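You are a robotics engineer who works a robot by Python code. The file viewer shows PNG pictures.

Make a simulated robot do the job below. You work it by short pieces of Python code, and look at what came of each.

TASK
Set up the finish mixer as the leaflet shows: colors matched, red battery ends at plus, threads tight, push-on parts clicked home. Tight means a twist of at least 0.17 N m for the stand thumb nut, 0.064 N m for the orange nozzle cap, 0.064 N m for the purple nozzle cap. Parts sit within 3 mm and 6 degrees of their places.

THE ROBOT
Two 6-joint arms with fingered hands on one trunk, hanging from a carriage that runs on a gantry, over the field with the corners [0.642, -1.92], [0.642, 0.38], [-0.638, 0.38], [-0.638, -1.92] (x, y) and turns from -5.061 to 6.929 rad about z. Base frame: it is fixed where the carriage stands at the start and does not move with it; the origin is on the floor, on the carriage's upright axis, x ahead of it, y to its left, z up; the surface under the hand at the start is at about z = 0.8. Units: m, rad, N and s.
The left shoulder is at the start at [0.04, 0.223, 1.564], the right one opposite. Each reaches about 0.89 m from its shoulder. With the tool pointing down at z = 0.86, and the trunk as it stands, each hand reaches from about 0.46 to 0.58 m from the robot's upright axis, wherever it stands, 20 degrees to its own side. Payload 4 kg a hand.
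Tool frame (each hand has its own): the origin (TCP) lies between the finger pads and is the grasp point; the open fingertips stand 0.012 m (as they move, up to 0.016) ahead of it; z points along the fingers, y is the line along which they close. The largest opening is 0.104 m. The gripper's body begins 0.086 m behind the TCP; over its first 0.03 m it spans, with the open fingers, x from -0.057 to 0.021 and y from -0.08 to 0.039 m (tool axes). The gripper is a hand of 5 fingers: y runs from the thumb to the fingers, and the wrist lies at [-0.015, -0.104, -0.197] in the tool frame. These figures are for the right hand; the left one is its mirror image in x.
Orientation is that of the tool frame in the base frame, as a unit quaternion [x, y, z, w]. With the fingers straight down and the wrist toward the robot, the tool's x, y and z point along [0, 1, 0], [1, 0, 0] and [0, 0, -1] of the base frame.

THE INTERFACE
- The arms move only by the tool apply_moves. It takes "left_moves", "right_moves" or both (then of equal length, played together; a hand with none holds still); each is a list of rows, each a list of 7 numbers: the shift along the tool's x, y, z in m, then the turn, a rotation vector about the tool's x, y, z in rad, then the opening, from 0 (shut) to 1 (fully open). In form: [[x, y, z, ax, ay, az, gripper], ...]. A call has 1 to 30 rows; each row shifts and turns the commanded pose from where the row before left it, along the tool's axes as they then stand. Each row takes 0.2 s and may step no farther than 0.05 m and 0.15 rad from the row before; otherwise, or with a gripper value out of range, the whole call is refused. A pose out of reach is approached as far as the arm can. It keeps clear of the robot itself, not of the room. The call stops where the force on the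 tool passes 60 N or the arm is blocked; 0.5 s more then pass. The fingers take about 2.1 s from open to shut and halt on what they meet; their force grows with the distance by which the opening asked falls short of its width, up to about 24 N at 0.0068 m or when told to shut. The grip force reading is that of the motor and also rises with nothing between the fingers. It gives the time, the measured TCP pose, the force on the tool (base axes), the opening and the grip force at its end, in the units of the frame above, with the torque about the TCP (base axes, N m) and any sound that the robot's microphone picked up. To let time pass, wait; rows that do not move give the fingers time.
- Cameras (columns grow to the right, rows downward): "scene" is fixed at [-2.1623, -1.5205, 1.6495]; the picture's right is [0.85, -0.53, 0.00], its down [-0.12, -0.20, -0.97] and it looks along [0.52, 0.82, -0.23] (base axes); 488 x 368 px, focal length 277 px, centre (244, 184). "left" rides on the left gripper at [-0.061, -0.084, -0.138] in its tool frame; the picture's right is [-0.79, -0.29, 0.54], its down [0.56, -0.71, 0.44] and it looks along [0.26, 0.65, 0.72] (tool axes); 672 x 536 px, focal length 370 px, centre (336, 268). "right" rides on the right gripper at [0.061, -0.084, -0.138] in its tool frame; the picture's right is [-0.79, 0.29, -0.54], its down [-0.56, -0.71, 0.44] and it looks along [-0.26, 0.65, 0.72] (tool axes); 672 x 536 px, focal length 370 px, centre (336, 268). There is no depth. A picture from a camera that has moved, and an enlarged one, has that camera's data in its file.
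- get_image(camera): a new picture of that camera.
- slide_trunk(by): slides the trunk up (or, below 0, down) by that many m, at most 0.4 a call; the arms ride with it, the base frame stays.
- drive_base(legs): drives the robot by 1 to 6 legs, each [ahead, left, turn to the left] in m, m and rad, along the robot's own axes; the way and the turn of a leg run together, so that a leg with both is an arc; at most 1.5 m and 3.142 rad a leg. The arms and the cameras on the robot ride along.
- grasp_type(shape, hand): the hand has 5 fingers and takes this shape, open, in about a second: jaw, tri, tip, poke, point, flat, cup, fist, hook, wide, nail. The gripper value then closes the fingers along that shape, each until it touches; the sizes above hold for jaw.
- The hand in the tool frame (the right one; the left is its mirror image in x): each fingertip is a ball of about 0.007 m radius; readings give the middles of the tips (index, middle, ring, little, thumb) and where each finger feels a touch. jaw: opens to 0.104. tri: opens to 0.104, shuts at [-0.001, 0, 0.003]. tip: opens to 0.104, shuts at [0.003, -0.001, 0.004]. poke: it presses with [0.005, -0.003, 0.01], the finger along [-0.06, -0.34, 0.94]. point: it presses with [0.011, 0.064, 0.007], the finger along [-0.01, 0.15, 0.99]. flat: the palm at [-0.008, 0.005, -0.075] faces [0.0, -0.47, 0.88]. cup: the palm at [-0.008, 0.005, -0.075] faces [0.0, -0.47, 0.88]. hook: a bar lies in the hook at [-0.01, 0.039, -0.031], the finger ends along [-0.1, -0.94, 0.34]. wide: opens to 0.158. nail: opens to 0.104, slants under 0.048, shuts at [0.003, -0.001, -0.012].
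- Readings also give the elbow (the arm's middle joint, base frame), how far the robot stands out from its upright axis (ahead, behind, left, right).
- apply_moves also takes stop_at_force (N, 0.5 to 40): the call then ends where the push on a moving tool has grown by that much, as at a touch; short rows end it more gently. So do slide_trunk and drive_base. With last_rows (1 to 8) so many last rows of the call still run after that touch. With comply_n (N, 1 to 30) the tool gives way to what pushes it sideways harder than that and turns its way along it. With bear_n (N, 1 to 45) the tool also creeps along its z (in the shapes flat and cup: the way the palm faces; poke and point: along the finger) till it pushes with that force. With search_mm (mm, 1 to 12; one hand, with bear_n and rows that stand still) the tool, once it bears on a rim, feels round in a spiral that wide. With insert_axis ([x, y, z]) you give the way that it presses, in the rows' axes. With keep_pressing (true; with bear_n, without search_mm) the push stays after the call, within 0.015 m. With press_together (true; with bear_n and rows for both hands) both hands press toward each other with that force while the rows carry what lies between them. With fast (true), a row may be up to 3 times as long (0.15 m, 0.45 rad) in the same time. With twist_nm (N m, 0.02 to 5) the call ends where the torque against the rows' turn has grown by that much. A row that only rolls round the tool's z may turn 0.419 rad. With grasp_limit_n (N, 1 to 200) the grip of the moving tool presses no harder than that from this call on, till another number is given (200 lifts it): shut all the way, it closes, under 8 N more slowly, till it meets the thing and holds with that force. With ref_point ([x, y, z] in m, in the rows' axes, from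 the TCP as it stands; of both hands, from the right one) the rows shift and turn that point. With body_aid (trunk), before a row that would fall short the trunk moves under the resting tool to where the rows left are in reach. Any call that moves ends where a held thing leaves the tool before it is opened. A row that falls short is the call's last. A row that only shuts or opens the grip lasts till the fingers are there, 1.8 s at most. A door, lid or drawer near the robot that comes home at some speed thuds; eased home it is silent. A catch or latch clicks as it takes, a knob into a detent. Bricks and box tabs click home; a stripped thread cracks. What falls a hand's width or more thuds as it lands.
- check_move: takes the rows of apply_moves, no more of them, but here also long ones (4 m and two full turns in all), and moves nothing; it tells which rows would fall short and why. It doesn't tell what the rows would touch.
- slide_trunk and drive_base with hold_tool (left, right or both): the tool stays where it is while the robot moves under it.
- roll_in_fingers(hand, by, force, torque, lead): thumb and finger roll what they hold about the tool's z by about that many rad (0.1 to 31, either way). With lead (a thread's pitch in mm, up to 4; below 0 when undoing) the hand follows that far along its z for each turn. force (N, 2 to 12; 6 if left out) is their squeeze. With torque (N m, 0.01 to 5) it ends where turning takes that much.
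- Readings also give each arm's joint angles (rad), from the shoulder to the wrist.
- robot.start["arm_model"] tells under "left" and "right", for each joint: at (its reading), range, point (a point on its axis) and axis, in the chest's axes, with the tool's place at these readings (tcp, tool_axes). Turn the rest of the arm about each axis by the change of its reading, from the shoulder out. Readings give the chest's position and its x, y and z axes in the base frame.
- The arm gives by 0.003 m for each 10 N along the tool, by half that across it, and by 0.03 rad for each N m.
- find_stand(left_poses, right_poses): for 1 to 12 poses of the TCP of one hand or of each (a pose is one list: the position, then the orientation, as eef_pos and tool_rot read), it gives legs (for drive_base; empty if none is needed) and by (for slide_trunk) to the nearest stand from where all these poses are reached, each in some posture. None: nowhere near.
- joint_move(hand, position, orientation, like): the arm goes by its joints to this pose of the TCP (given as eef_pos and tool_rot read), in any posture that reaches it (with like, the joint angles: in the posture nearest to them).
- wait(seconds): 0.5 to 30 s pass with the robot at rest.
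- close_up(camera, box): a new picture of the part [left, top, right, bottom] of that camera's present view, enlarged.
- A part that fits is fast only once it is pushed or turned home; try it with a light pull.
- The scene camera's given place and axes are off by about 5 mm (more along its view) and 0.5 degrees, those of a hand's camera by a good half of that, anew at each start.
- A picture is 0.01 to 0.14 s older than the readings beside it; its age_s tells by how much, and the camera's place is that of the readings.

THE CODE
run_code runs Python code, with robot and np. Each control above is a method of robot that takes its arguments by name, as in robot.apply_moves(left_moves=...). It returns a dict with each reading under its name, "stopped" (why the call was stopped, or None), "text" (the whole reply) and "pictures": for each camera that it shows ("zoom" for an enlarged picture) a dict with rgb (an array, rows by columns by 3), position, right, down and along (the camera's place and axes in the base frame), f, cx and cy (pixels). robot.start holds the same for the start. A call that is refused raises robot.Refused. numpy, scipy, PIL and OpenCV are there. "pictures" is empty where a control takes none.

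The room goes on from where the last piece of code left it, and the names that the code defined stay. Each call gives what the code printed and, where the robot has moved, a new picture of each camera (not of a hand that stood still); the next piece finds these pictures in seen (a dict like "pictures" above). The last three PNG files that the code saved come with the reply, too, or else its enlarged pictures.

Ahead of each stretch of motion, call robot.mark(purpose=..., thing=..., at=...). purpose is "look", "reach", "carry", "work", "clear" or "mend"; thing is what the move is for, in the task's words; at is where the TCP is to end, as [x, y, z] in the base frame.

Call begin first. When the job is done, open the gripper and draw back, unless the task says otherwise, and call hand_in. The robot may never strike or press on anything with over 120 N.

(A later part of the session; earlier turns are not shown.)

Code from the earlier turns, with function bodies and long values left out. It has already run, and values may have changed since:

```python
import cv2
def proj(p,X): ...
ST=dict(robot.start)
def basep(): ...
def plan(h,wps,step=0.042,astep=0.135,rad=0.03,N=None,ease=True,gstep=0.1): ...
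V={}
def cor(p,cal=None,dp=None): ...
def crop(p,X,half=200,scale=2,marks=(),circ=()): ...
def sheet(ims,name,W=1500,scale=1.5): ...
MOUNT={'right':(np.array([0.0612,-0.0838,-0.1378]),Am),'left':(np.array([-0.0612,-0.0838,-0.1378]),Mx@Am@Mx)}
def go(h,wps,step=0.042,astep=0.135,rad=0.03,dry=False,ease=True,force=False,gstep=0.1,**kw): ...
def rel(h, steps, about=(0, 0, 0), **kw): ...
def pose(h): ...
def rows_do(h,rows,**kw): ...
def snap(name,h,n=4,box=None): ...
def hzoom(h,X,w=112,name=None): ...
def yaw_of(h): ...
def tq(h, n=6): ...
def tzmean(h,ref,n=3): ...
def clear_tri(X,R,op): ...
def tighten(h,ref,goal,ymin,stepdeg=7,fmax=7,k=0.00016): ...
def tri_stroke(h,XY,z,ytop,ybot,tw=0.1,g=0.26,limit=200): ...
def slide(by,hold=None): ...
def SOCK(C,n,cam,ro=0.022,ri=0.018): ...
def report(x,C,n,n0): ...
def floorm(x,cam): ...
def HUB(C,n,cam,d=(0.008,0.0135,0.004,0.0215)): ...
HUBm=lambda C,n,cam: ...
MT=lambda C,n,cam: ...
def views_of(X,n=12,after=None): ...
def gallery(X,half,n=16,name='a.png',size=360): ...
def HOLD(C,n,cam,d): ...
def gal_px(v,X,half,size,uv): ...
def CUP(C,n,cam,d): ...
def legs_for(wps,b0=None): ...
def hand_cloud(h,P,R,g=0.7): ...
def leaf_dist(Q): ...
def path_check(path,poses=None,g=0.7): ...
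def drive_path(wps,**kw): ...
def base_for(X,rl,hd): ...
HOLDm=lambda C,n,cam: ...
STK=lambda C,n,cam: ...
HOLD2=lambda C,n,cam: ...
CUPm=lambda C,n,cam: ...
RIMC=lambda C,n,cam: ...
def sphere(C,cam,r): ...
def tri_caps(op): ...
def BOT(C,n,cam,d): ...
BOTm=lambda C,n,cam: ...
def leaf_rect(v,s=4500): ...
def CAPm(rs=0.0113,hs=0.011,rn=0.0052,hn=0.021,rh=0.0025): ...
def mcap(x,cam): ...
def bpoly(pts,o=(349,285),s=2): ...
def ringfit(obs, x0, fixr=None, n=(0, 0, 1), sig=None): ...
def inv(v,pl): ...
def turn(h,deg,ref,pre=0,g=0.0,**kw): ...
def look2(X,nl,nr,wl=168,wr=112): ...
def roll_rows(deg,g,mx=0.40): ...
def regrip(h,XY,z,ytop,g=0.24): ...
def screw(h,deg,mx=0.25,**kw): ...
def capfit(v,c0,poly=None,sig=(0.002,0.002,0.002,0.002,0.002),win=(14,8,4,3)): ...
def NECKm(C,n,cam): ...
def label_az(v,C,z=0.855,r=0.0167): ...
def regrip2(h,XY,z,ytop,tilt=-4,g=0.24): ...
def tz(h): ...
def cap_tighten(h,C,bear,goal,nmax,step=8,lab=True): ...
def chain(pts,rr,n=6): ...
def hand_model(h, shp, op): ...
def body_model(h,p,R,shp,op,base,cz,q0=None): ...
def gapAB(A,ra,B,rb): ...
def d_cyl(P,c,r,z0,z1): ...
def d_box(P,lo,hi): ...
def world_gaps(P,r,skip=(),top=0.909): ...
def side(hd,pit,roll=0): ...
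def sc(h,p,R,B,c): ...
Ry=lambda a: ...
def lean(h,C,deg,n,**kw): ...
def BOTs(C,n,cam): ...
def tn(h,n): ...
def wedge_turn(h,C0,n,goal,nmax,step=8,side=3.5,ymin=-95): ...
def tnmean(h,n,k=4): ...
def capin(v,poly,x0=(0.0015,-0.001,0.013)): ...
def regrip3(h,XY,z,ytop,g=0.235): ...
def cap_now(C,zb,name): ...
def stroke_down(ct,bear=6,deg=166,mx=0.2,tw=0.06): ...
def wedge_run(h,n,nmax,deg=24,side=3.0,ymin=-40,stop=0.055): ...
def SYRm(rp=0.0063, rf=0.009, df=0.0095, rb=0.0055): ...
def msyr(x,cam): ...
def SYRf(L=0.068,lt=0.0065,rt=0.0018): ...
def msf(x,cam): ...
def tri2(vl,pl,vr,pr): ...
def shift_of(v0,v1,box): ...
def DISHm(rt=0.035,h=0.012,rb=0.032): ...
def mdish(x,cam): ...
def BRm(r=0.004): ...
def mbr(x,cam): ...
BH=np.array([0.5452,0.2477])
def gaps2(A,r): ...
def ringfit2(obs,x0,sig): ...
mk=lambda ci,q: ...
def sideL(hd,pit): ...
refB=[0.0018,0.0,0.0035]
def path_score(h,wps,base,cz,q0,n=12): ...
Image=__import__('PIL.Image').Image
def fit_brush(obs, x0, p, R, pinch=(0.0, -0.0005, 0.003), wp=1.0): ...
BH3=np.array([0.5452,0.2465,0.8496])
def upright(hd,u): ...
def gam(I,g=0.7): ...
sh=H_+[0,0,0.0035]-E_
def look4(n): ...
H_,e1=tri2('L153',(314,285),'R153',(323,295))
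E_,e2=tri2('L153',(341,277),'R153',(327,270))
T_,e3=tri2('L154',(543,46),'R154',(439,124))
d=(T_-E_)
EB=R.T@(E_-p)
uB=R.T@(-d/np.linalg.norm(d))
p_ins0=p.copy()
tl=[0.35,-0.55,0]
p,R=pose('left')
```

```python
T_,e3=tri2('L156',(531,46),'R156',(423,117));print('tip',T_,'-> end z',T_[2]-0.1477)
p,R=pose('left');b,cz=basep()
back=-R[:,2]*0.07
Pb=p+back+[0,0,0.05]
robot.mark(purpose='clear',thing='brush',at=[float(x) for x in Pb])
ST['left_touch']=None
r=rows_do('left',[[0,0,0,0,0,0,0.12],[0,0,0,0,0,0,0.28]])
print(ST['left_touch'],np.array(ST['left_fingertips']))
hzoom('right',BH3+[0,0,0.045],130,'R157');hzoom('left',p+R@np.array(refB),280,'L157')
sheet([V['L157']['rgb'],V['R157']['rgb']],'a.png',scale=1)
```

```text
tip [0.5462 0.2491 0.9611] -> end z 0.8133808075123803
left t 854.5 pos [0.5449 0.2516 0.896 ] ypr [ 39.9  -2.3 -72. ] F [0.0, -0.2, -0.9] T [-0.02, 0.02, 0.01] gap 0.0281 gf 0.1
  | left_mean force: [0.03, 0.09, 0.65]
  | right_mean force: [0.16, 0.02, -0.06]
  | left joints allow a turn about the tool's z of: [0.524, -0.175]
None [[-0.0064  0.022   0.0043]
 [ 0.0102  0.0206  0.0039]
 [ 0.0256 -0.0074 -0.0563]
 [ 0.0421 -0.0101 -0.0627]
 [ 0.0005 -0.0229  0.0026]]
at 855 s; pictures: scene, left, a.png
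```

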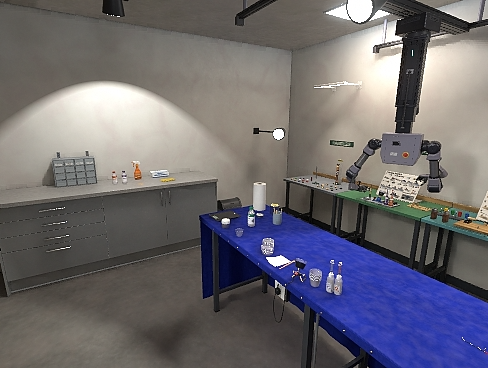

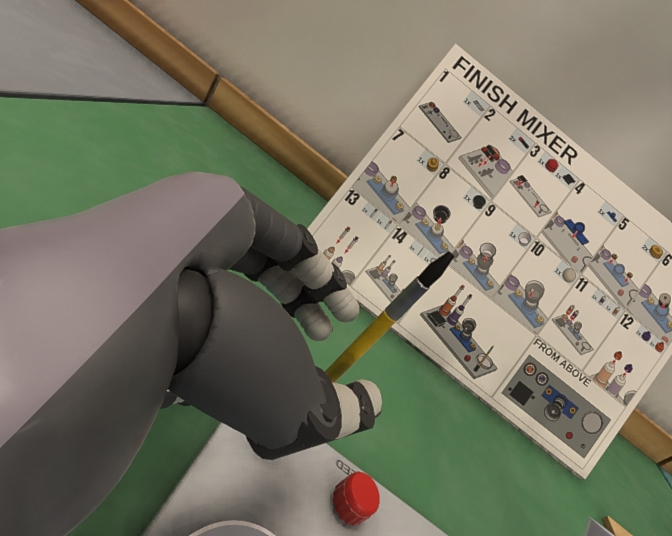

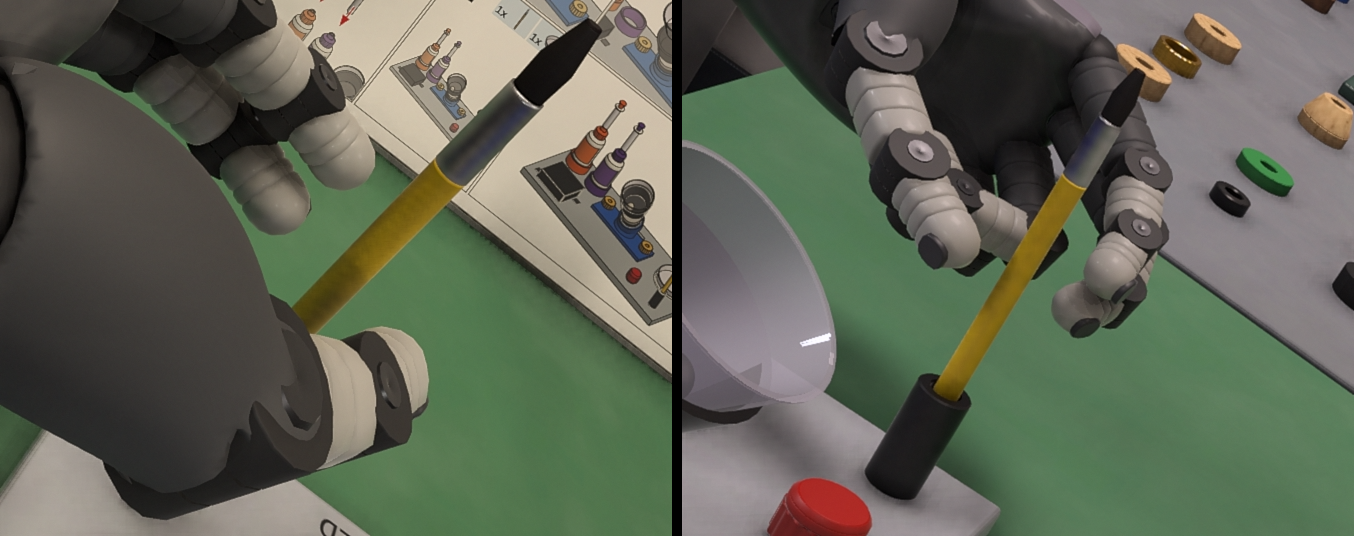

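```python
p,R=pose('left');b,cz=basep()
P1=p-R[:,2]*0.04
best=None
for Pf,Rf in [((0.50,0.32,1.0),sideL(-65,28)),((0.505,0.31,1.0),sideL(-62,35)),((0.51,0.30,1.0),sideL(-60,30))]:
    w=[(P1,R,0.4),(np.array(Pf),Rf,0.9)]
    go('left',w,dry=True,astep=0.1,rad=0.02)
    rows,Pk,Rk=plan('left',w,0.035,0.1,0.02);G=[0.28]+[r_[6] for r_ in rows]
    m=[]
    for P_,R_,g_ in zip(Pk,Rk,G):
        A,r,s,q=body_model('left',P_,R_,'tri',0.05*g_,b,cz,np.array(ST['left_joint angles']));m.append(round(float((d_cyl(A,BH,0.005,0.8,0.962)-r).min()),3))
    print(m)
    t,A=MOUNT['left'];c=dict(position=np.array(Pf)+Rf@t,f=370.4,cx=336,cy=268);c['right'],c['down'],c['along']=(Rf@A).T
    print(proj(c,np.array([BH3,[0.468,0.226,0.82],[0.52,0.1,0.92],[0.46,-0.04,0.97],[0.477,0.153,0.83]])).round(0).tolist())
```

```text
rows 8 ik err 0.0000 margin 0.54 sv 0.065 [-0.12  0.91  0.    1.45  2.15 -0.85 -0.23] None
[0.007, 0.015, 0.034, 0.044, 0.052, 0.061, 0.071, 0.081, 0.086]
[[343.0, 443.0], [341.0, 575.0], [560.0, 498.0], [844.0, 645.0], [434.0, 581.0]]
rows 8 ik err 0.0000 margin 0.55 sv 0.065 [-0.22  0.94  0.    1.66  1.93 -0.66 -0.03] None
[0.007, 0.015, 0.033, 0.042, 0.049, 0.056, 0.065, 0.074, 0.079]
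[[357.0, 441.0], [355.0, 575.0], [593.0, 505.0], [963.0, 696.0], [456.0, 587.0]]
rows 8 ik err 0.0000 margin 0.55 sv 0.065 [-0.22  0.91  0.    1.64  2.03 -0.64 -0.08] None
[0.007, 0.015, 0.033, 0.04, 0.045, 0.051, 0.06, 0.068, 0.073]
[[329.0, 452.0], [316.0, 593.0], [563.0, 530.0], [916.0, 744.0], [419.0, 611.0]]
at 855 s; pictures: scene
```

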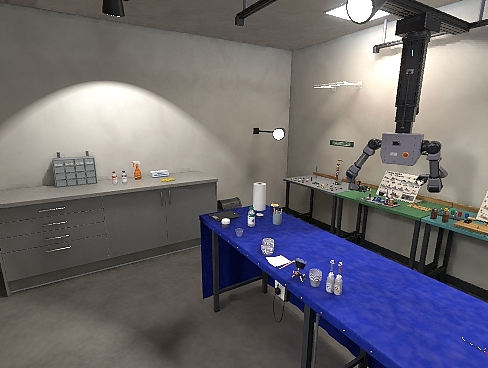

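```python
for Pf,Rf in [((0.48,0.32,0.99),sideL(-85,50)),((0.47,0.32,1.0),sideL(-90,55)),((0.47,0.31,0.99),sideL(-95,55)),((0.46,0.32,1.0),sideL(-90,65))]:
    w=[(P1,R,0.4),(np.array(Pf),Rf,0.9)]
    go('left',w,dry=True,astep=0.12,rad=0.02)
    rows,Pk,Rk=plan('left',w,0.035,0.12,0.02);G=[0.28]+[r_[6] for r_ in rows]
    m=[];m2=[]
    for P_,R_,g_ in zip(Pk,Rk,G):
        A,r,s,q=body_model('left',P_,R_,'tri',0.05*g_,b,cz,np.array(ST['left_joint angles']));m.append(round(float((d_cyl(A,BH,0.005,0.8,0.962)-r).min()),3));m2.append(float((A[:,2]-r).min()))
    print(m,round(min(m2),3))
    t,A=MOUNT['left'];c=dict(position=np.array(Pf)+Rf@t,f=370.4,cx=336,cy=268);c['right'],c['down'],c['along']=(Rf@A).T
    print(proj(c,np.array([BH3,[0.468,0.226,0.82],[0.52,0.1,0.92],[0.46,-0.04,0.97],[0.477,0.153,0.83]])).round(0).tolist())
```

```text
rows 10 ik err 0.0000 margin 0.55 sv 0.065 [-0.05  0.91  0.    1.56  1.75 -1.07 -0.28] None
[0.007, 0.015, 0.033, 0.039, 0.044, 0.047, 0.051, 0.054, 0.058, 0.062, 0.064] 0.859
[[390.0, 358.0], [435.0, 456.0], [593.0, 314.0], [874.0, 317.0], [513.0, 425.0]]
rows 11 ik err 0.0000 margin 0.55 sv 0.065 [-0.08  0.96  0.    1.63  1.73 -1.08 -0.31] None
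[0.007, 0.015, 0.033, 0.038, 0.042, 0.045, 0.048, 0.051, 0.055, 0.06, 0.064, 0.067] 0.859
[[389.0, 342.0], [442.0, 429.0], [576.0, 278.0], [839.0, 251.0], [513.0, 391.0]]
rows 11 ik err 0.0000 margin 0.56 sv 0.065 [-0.02  0.89  0.    1.59  1.69 -1.19 -0.38] None
[0.007, 0.016, 0.033, 0.036, 0.039, 0.04, 0.041, 0.042, 0.043, 0.046, 0.049, 0.05] 0.859
[[371.0, 336.0], [430.0, 420.0], [552.0, 258.0], [794.0, 215.0], [497.0, 376.0]]
rows 12 ik err 0.0000 margin 0.55 sv 0.065 [-0.22  1.04  0.    1.8   1.57 -0.91 -0.22] None
[0.007, 0.015, 0.033, 0.038, 0.041, 0.044, 0.047, 0.05, 0.053, 0.058, 0.063, 0.067, 0.07] 0.859
[[412.0, 318.0], [472.0, 400.0], [604.0, 232.0], [927.0, 163.0], [546.0, 356.0]]
at 855 s; pictures: scene
```

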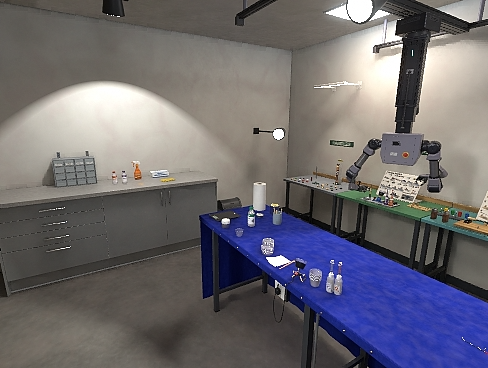

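```python
Pf=np.array([0.46,0.335,1.02]);Rf=sideL(-90,55)
robot.mark(purpose='clear',thing='brush',at=[float(x) for x in Pf])
ST['left_touch']=None
r=go('left',[(P1,R,0.4),(Pf,Rf,1.0)],astep=0.12,rad=0.02,step=0.035)
snap('L160','left');snap('R160','right')
a=crop(cor(V['L160']),[0.50,0.16,0.87],620,0.8);b_=crop(cor(V['R160']),[0.50,0.07,0.88],620,0.8)
sheet([a,b_],'a.png',scale=1)
```

```text
left t 857.4 pos [0.4595 0.3356 1.0203] ypr [ -0.1  -0.1 -35.1] F [-0.5, -0.3, -0.3] T [-0.01, 0.02, 0.0] gap 0.0841 gf 0.0
  | left joints allow a turn about the tool's z of: [1.047, -1.571]
at 858 s; pictures: scene, left, a.png
```

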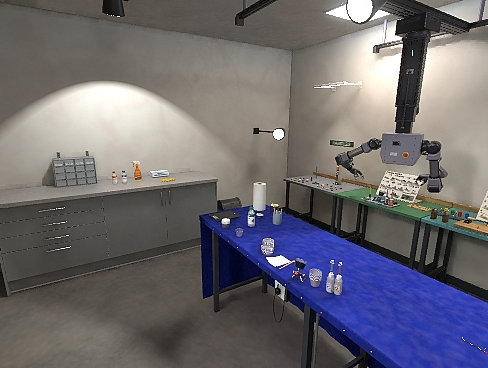

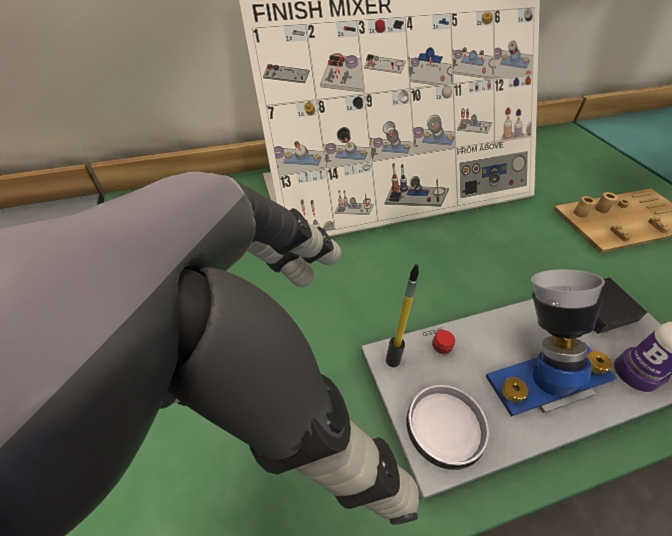

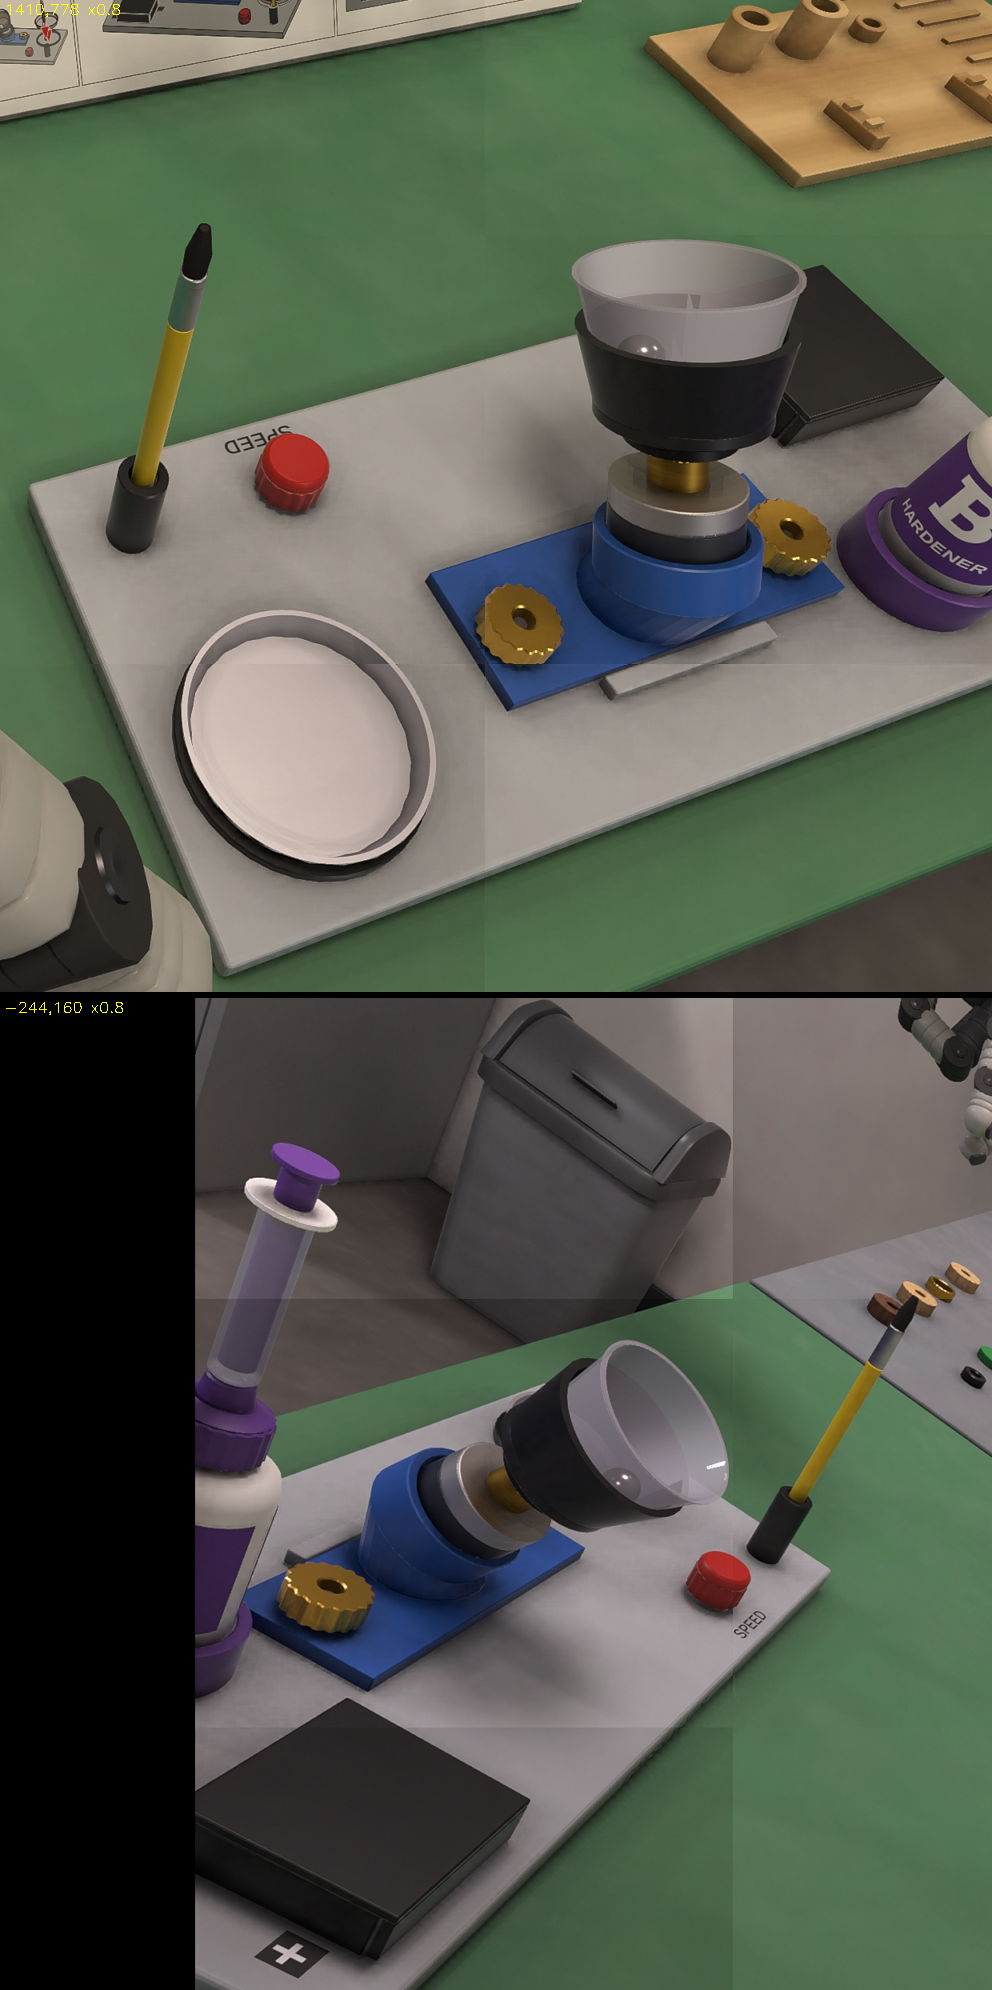

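```python
tl=np.array([1410+204/0.8,778+227/0.8]);tr=np.array([-244+913/0.8,160+(1298-998)/0.8])
T_,e=tri2('L160',tl,'R160',tr);print('bristle tip',T_,e,'lean deg',np.degrees((T_[:2]-BH3[:2])/(T_[2]-0.832)))
z=[robot.close_up(camera='left',box=b)['pictures']['zoom']['rgb'] for b in([240,10,400,138],[390,0,550,128],[255,110,415,238],[385,95,545,223])]
Image.fromarray(np.vstack([np.hstack(z[:2]),np.hstack(z[2:])])).save('a.png')
sz=robot.close_up(camera='scene',box=[360,160,440,220])['pictures']['zoom']['rgb']
Image.fromarray(cv2.resize(sz,None,fx=2,fy=2,interpolation=cv2.INTER_CUBIC)).save('b.png')
```

```text
bristle tip [0.5454 0.2466 0.961 ] [0.0011605171906717163, 0.0011605171906717555] lean deg [0.1069 0.0492]
at 858 s; pictures: a.png, b.png
```

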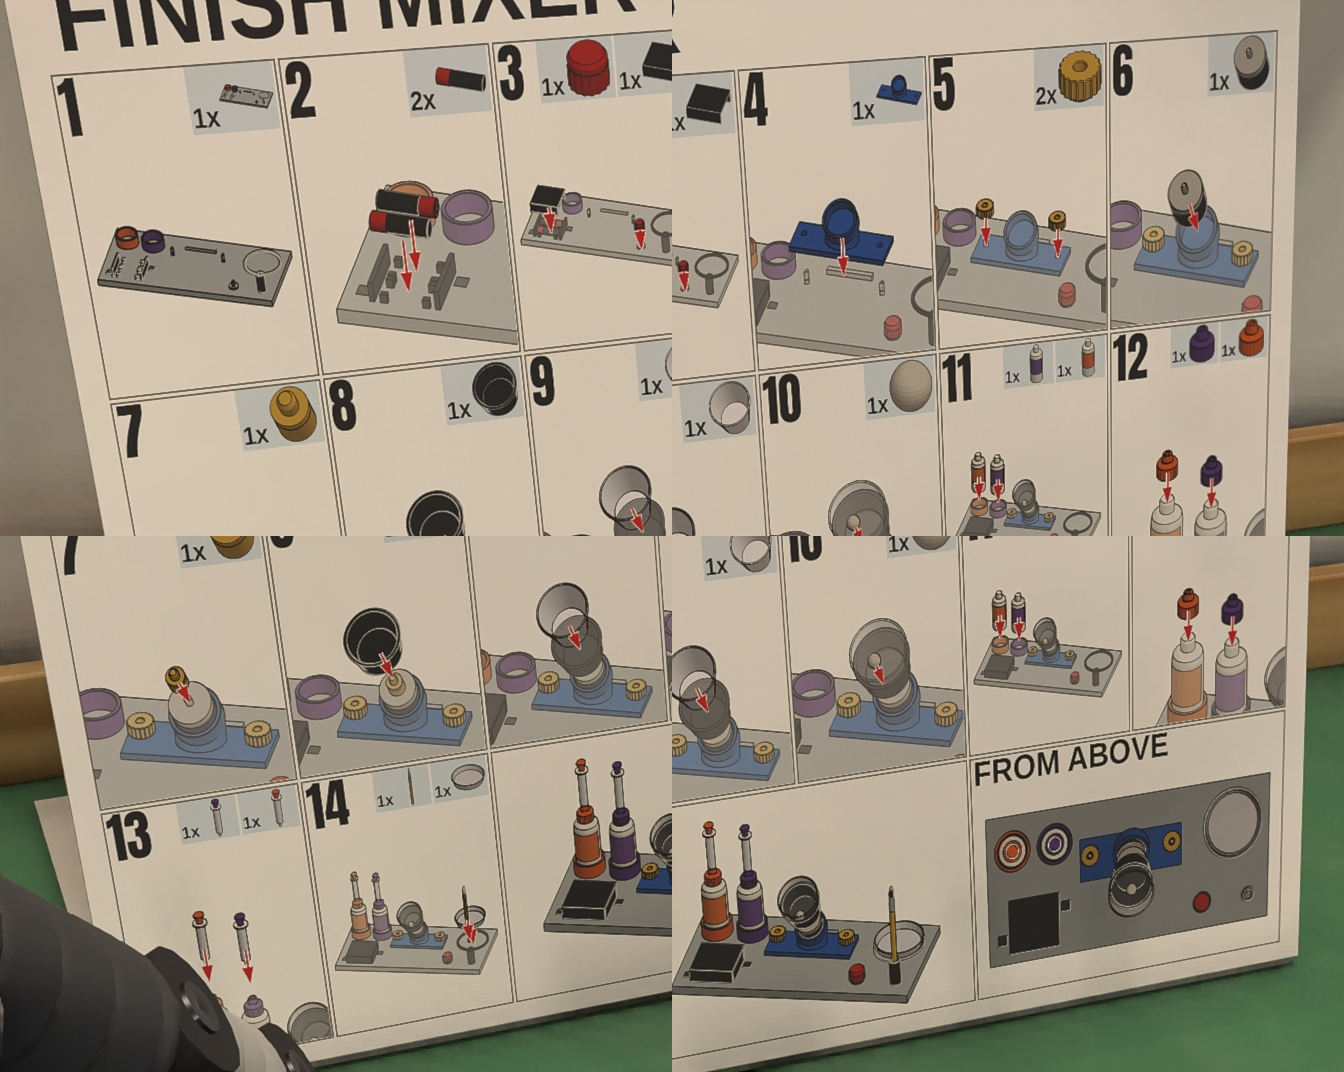

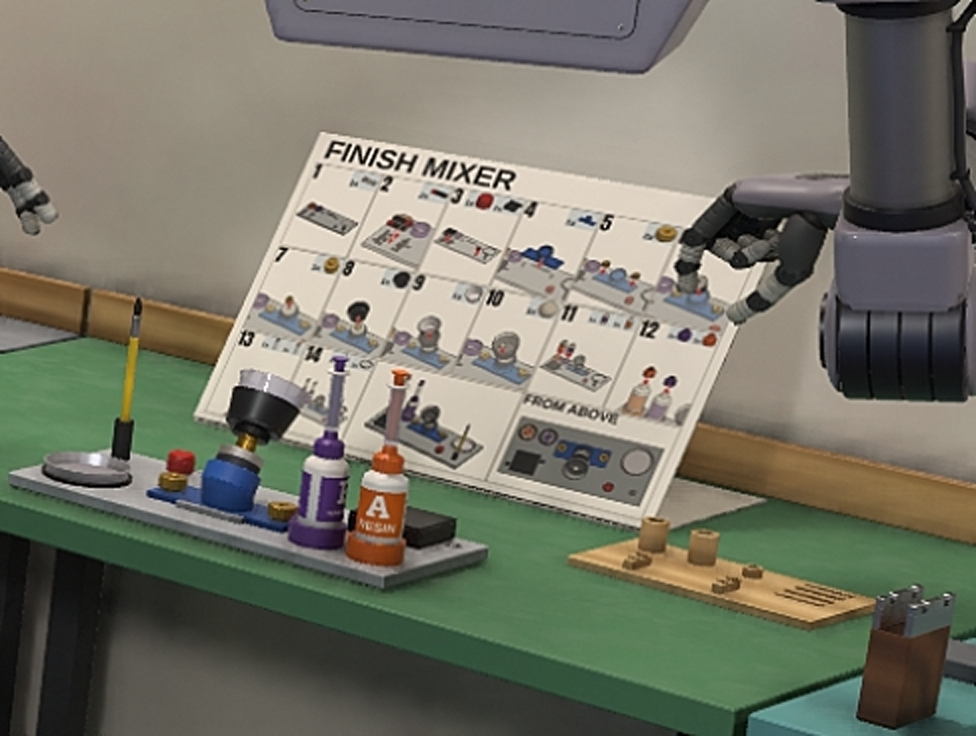

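```python
p,R=pose('right');Pr=p+[0.0,-0.02,0.04]
robot.mark(purpose='clear',thing='finish mixer',at=[float(x) for x in Pr])
r=go('right',[(Pr,R,0.9)],gstep=0.16)
sz=robot.close_up(camera='scene',box=[355,160,435,220])['pictures']['zoom']['rgb']
Image.fromarray(cv2.resize(sz,None,fx=2,fy=2,interpolation=cv2.INTER_CUBIC)).save('b.png')
```

```text
right t 859.6 pos [ 0.6964 -0.1775  1.0704] ypr [ 89.8 -25.    0.1] F [-0.5, -0.4, -0.5] T [-0.03, 0.0, -0.01] gap 0.0602 gf 0.1
  | right joints allow a turn about the tool's z of: [1.047, -0.698]
at 860 s; pictures: scene, right, b.png
```

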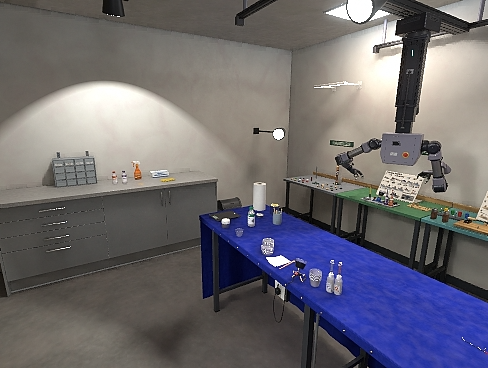

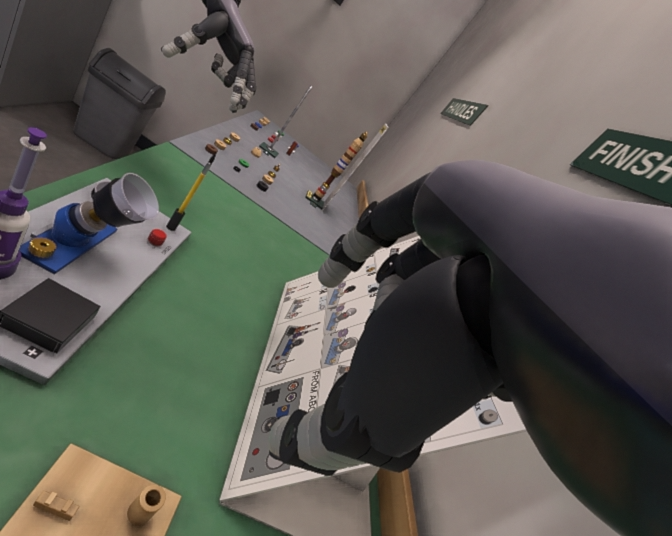

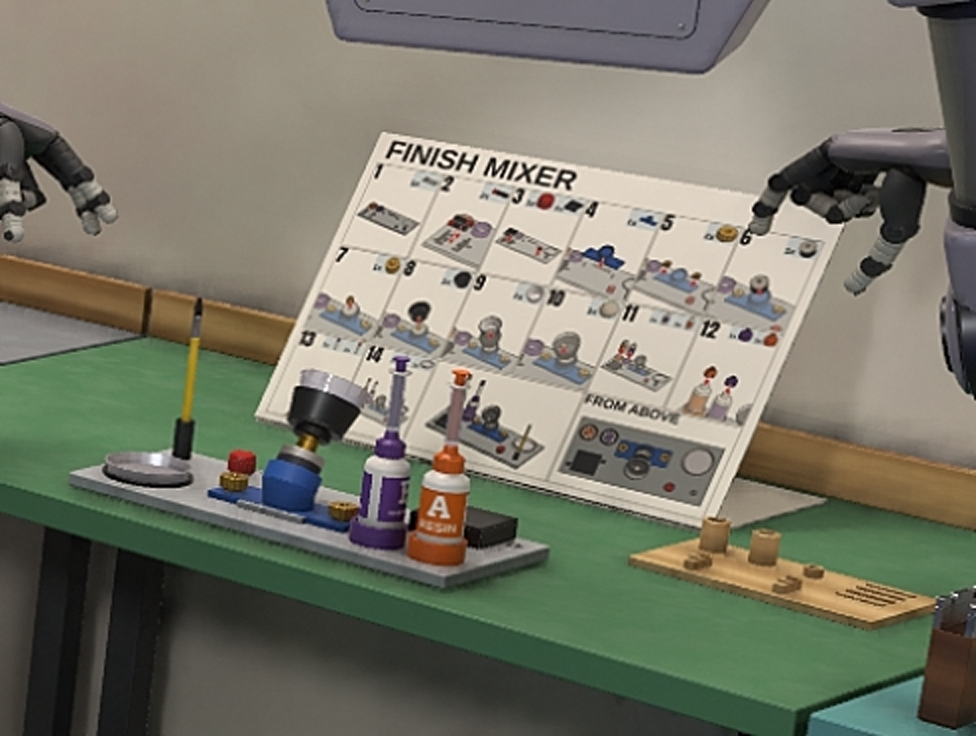

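Request:
hand_in()

```text
Handed in.
```

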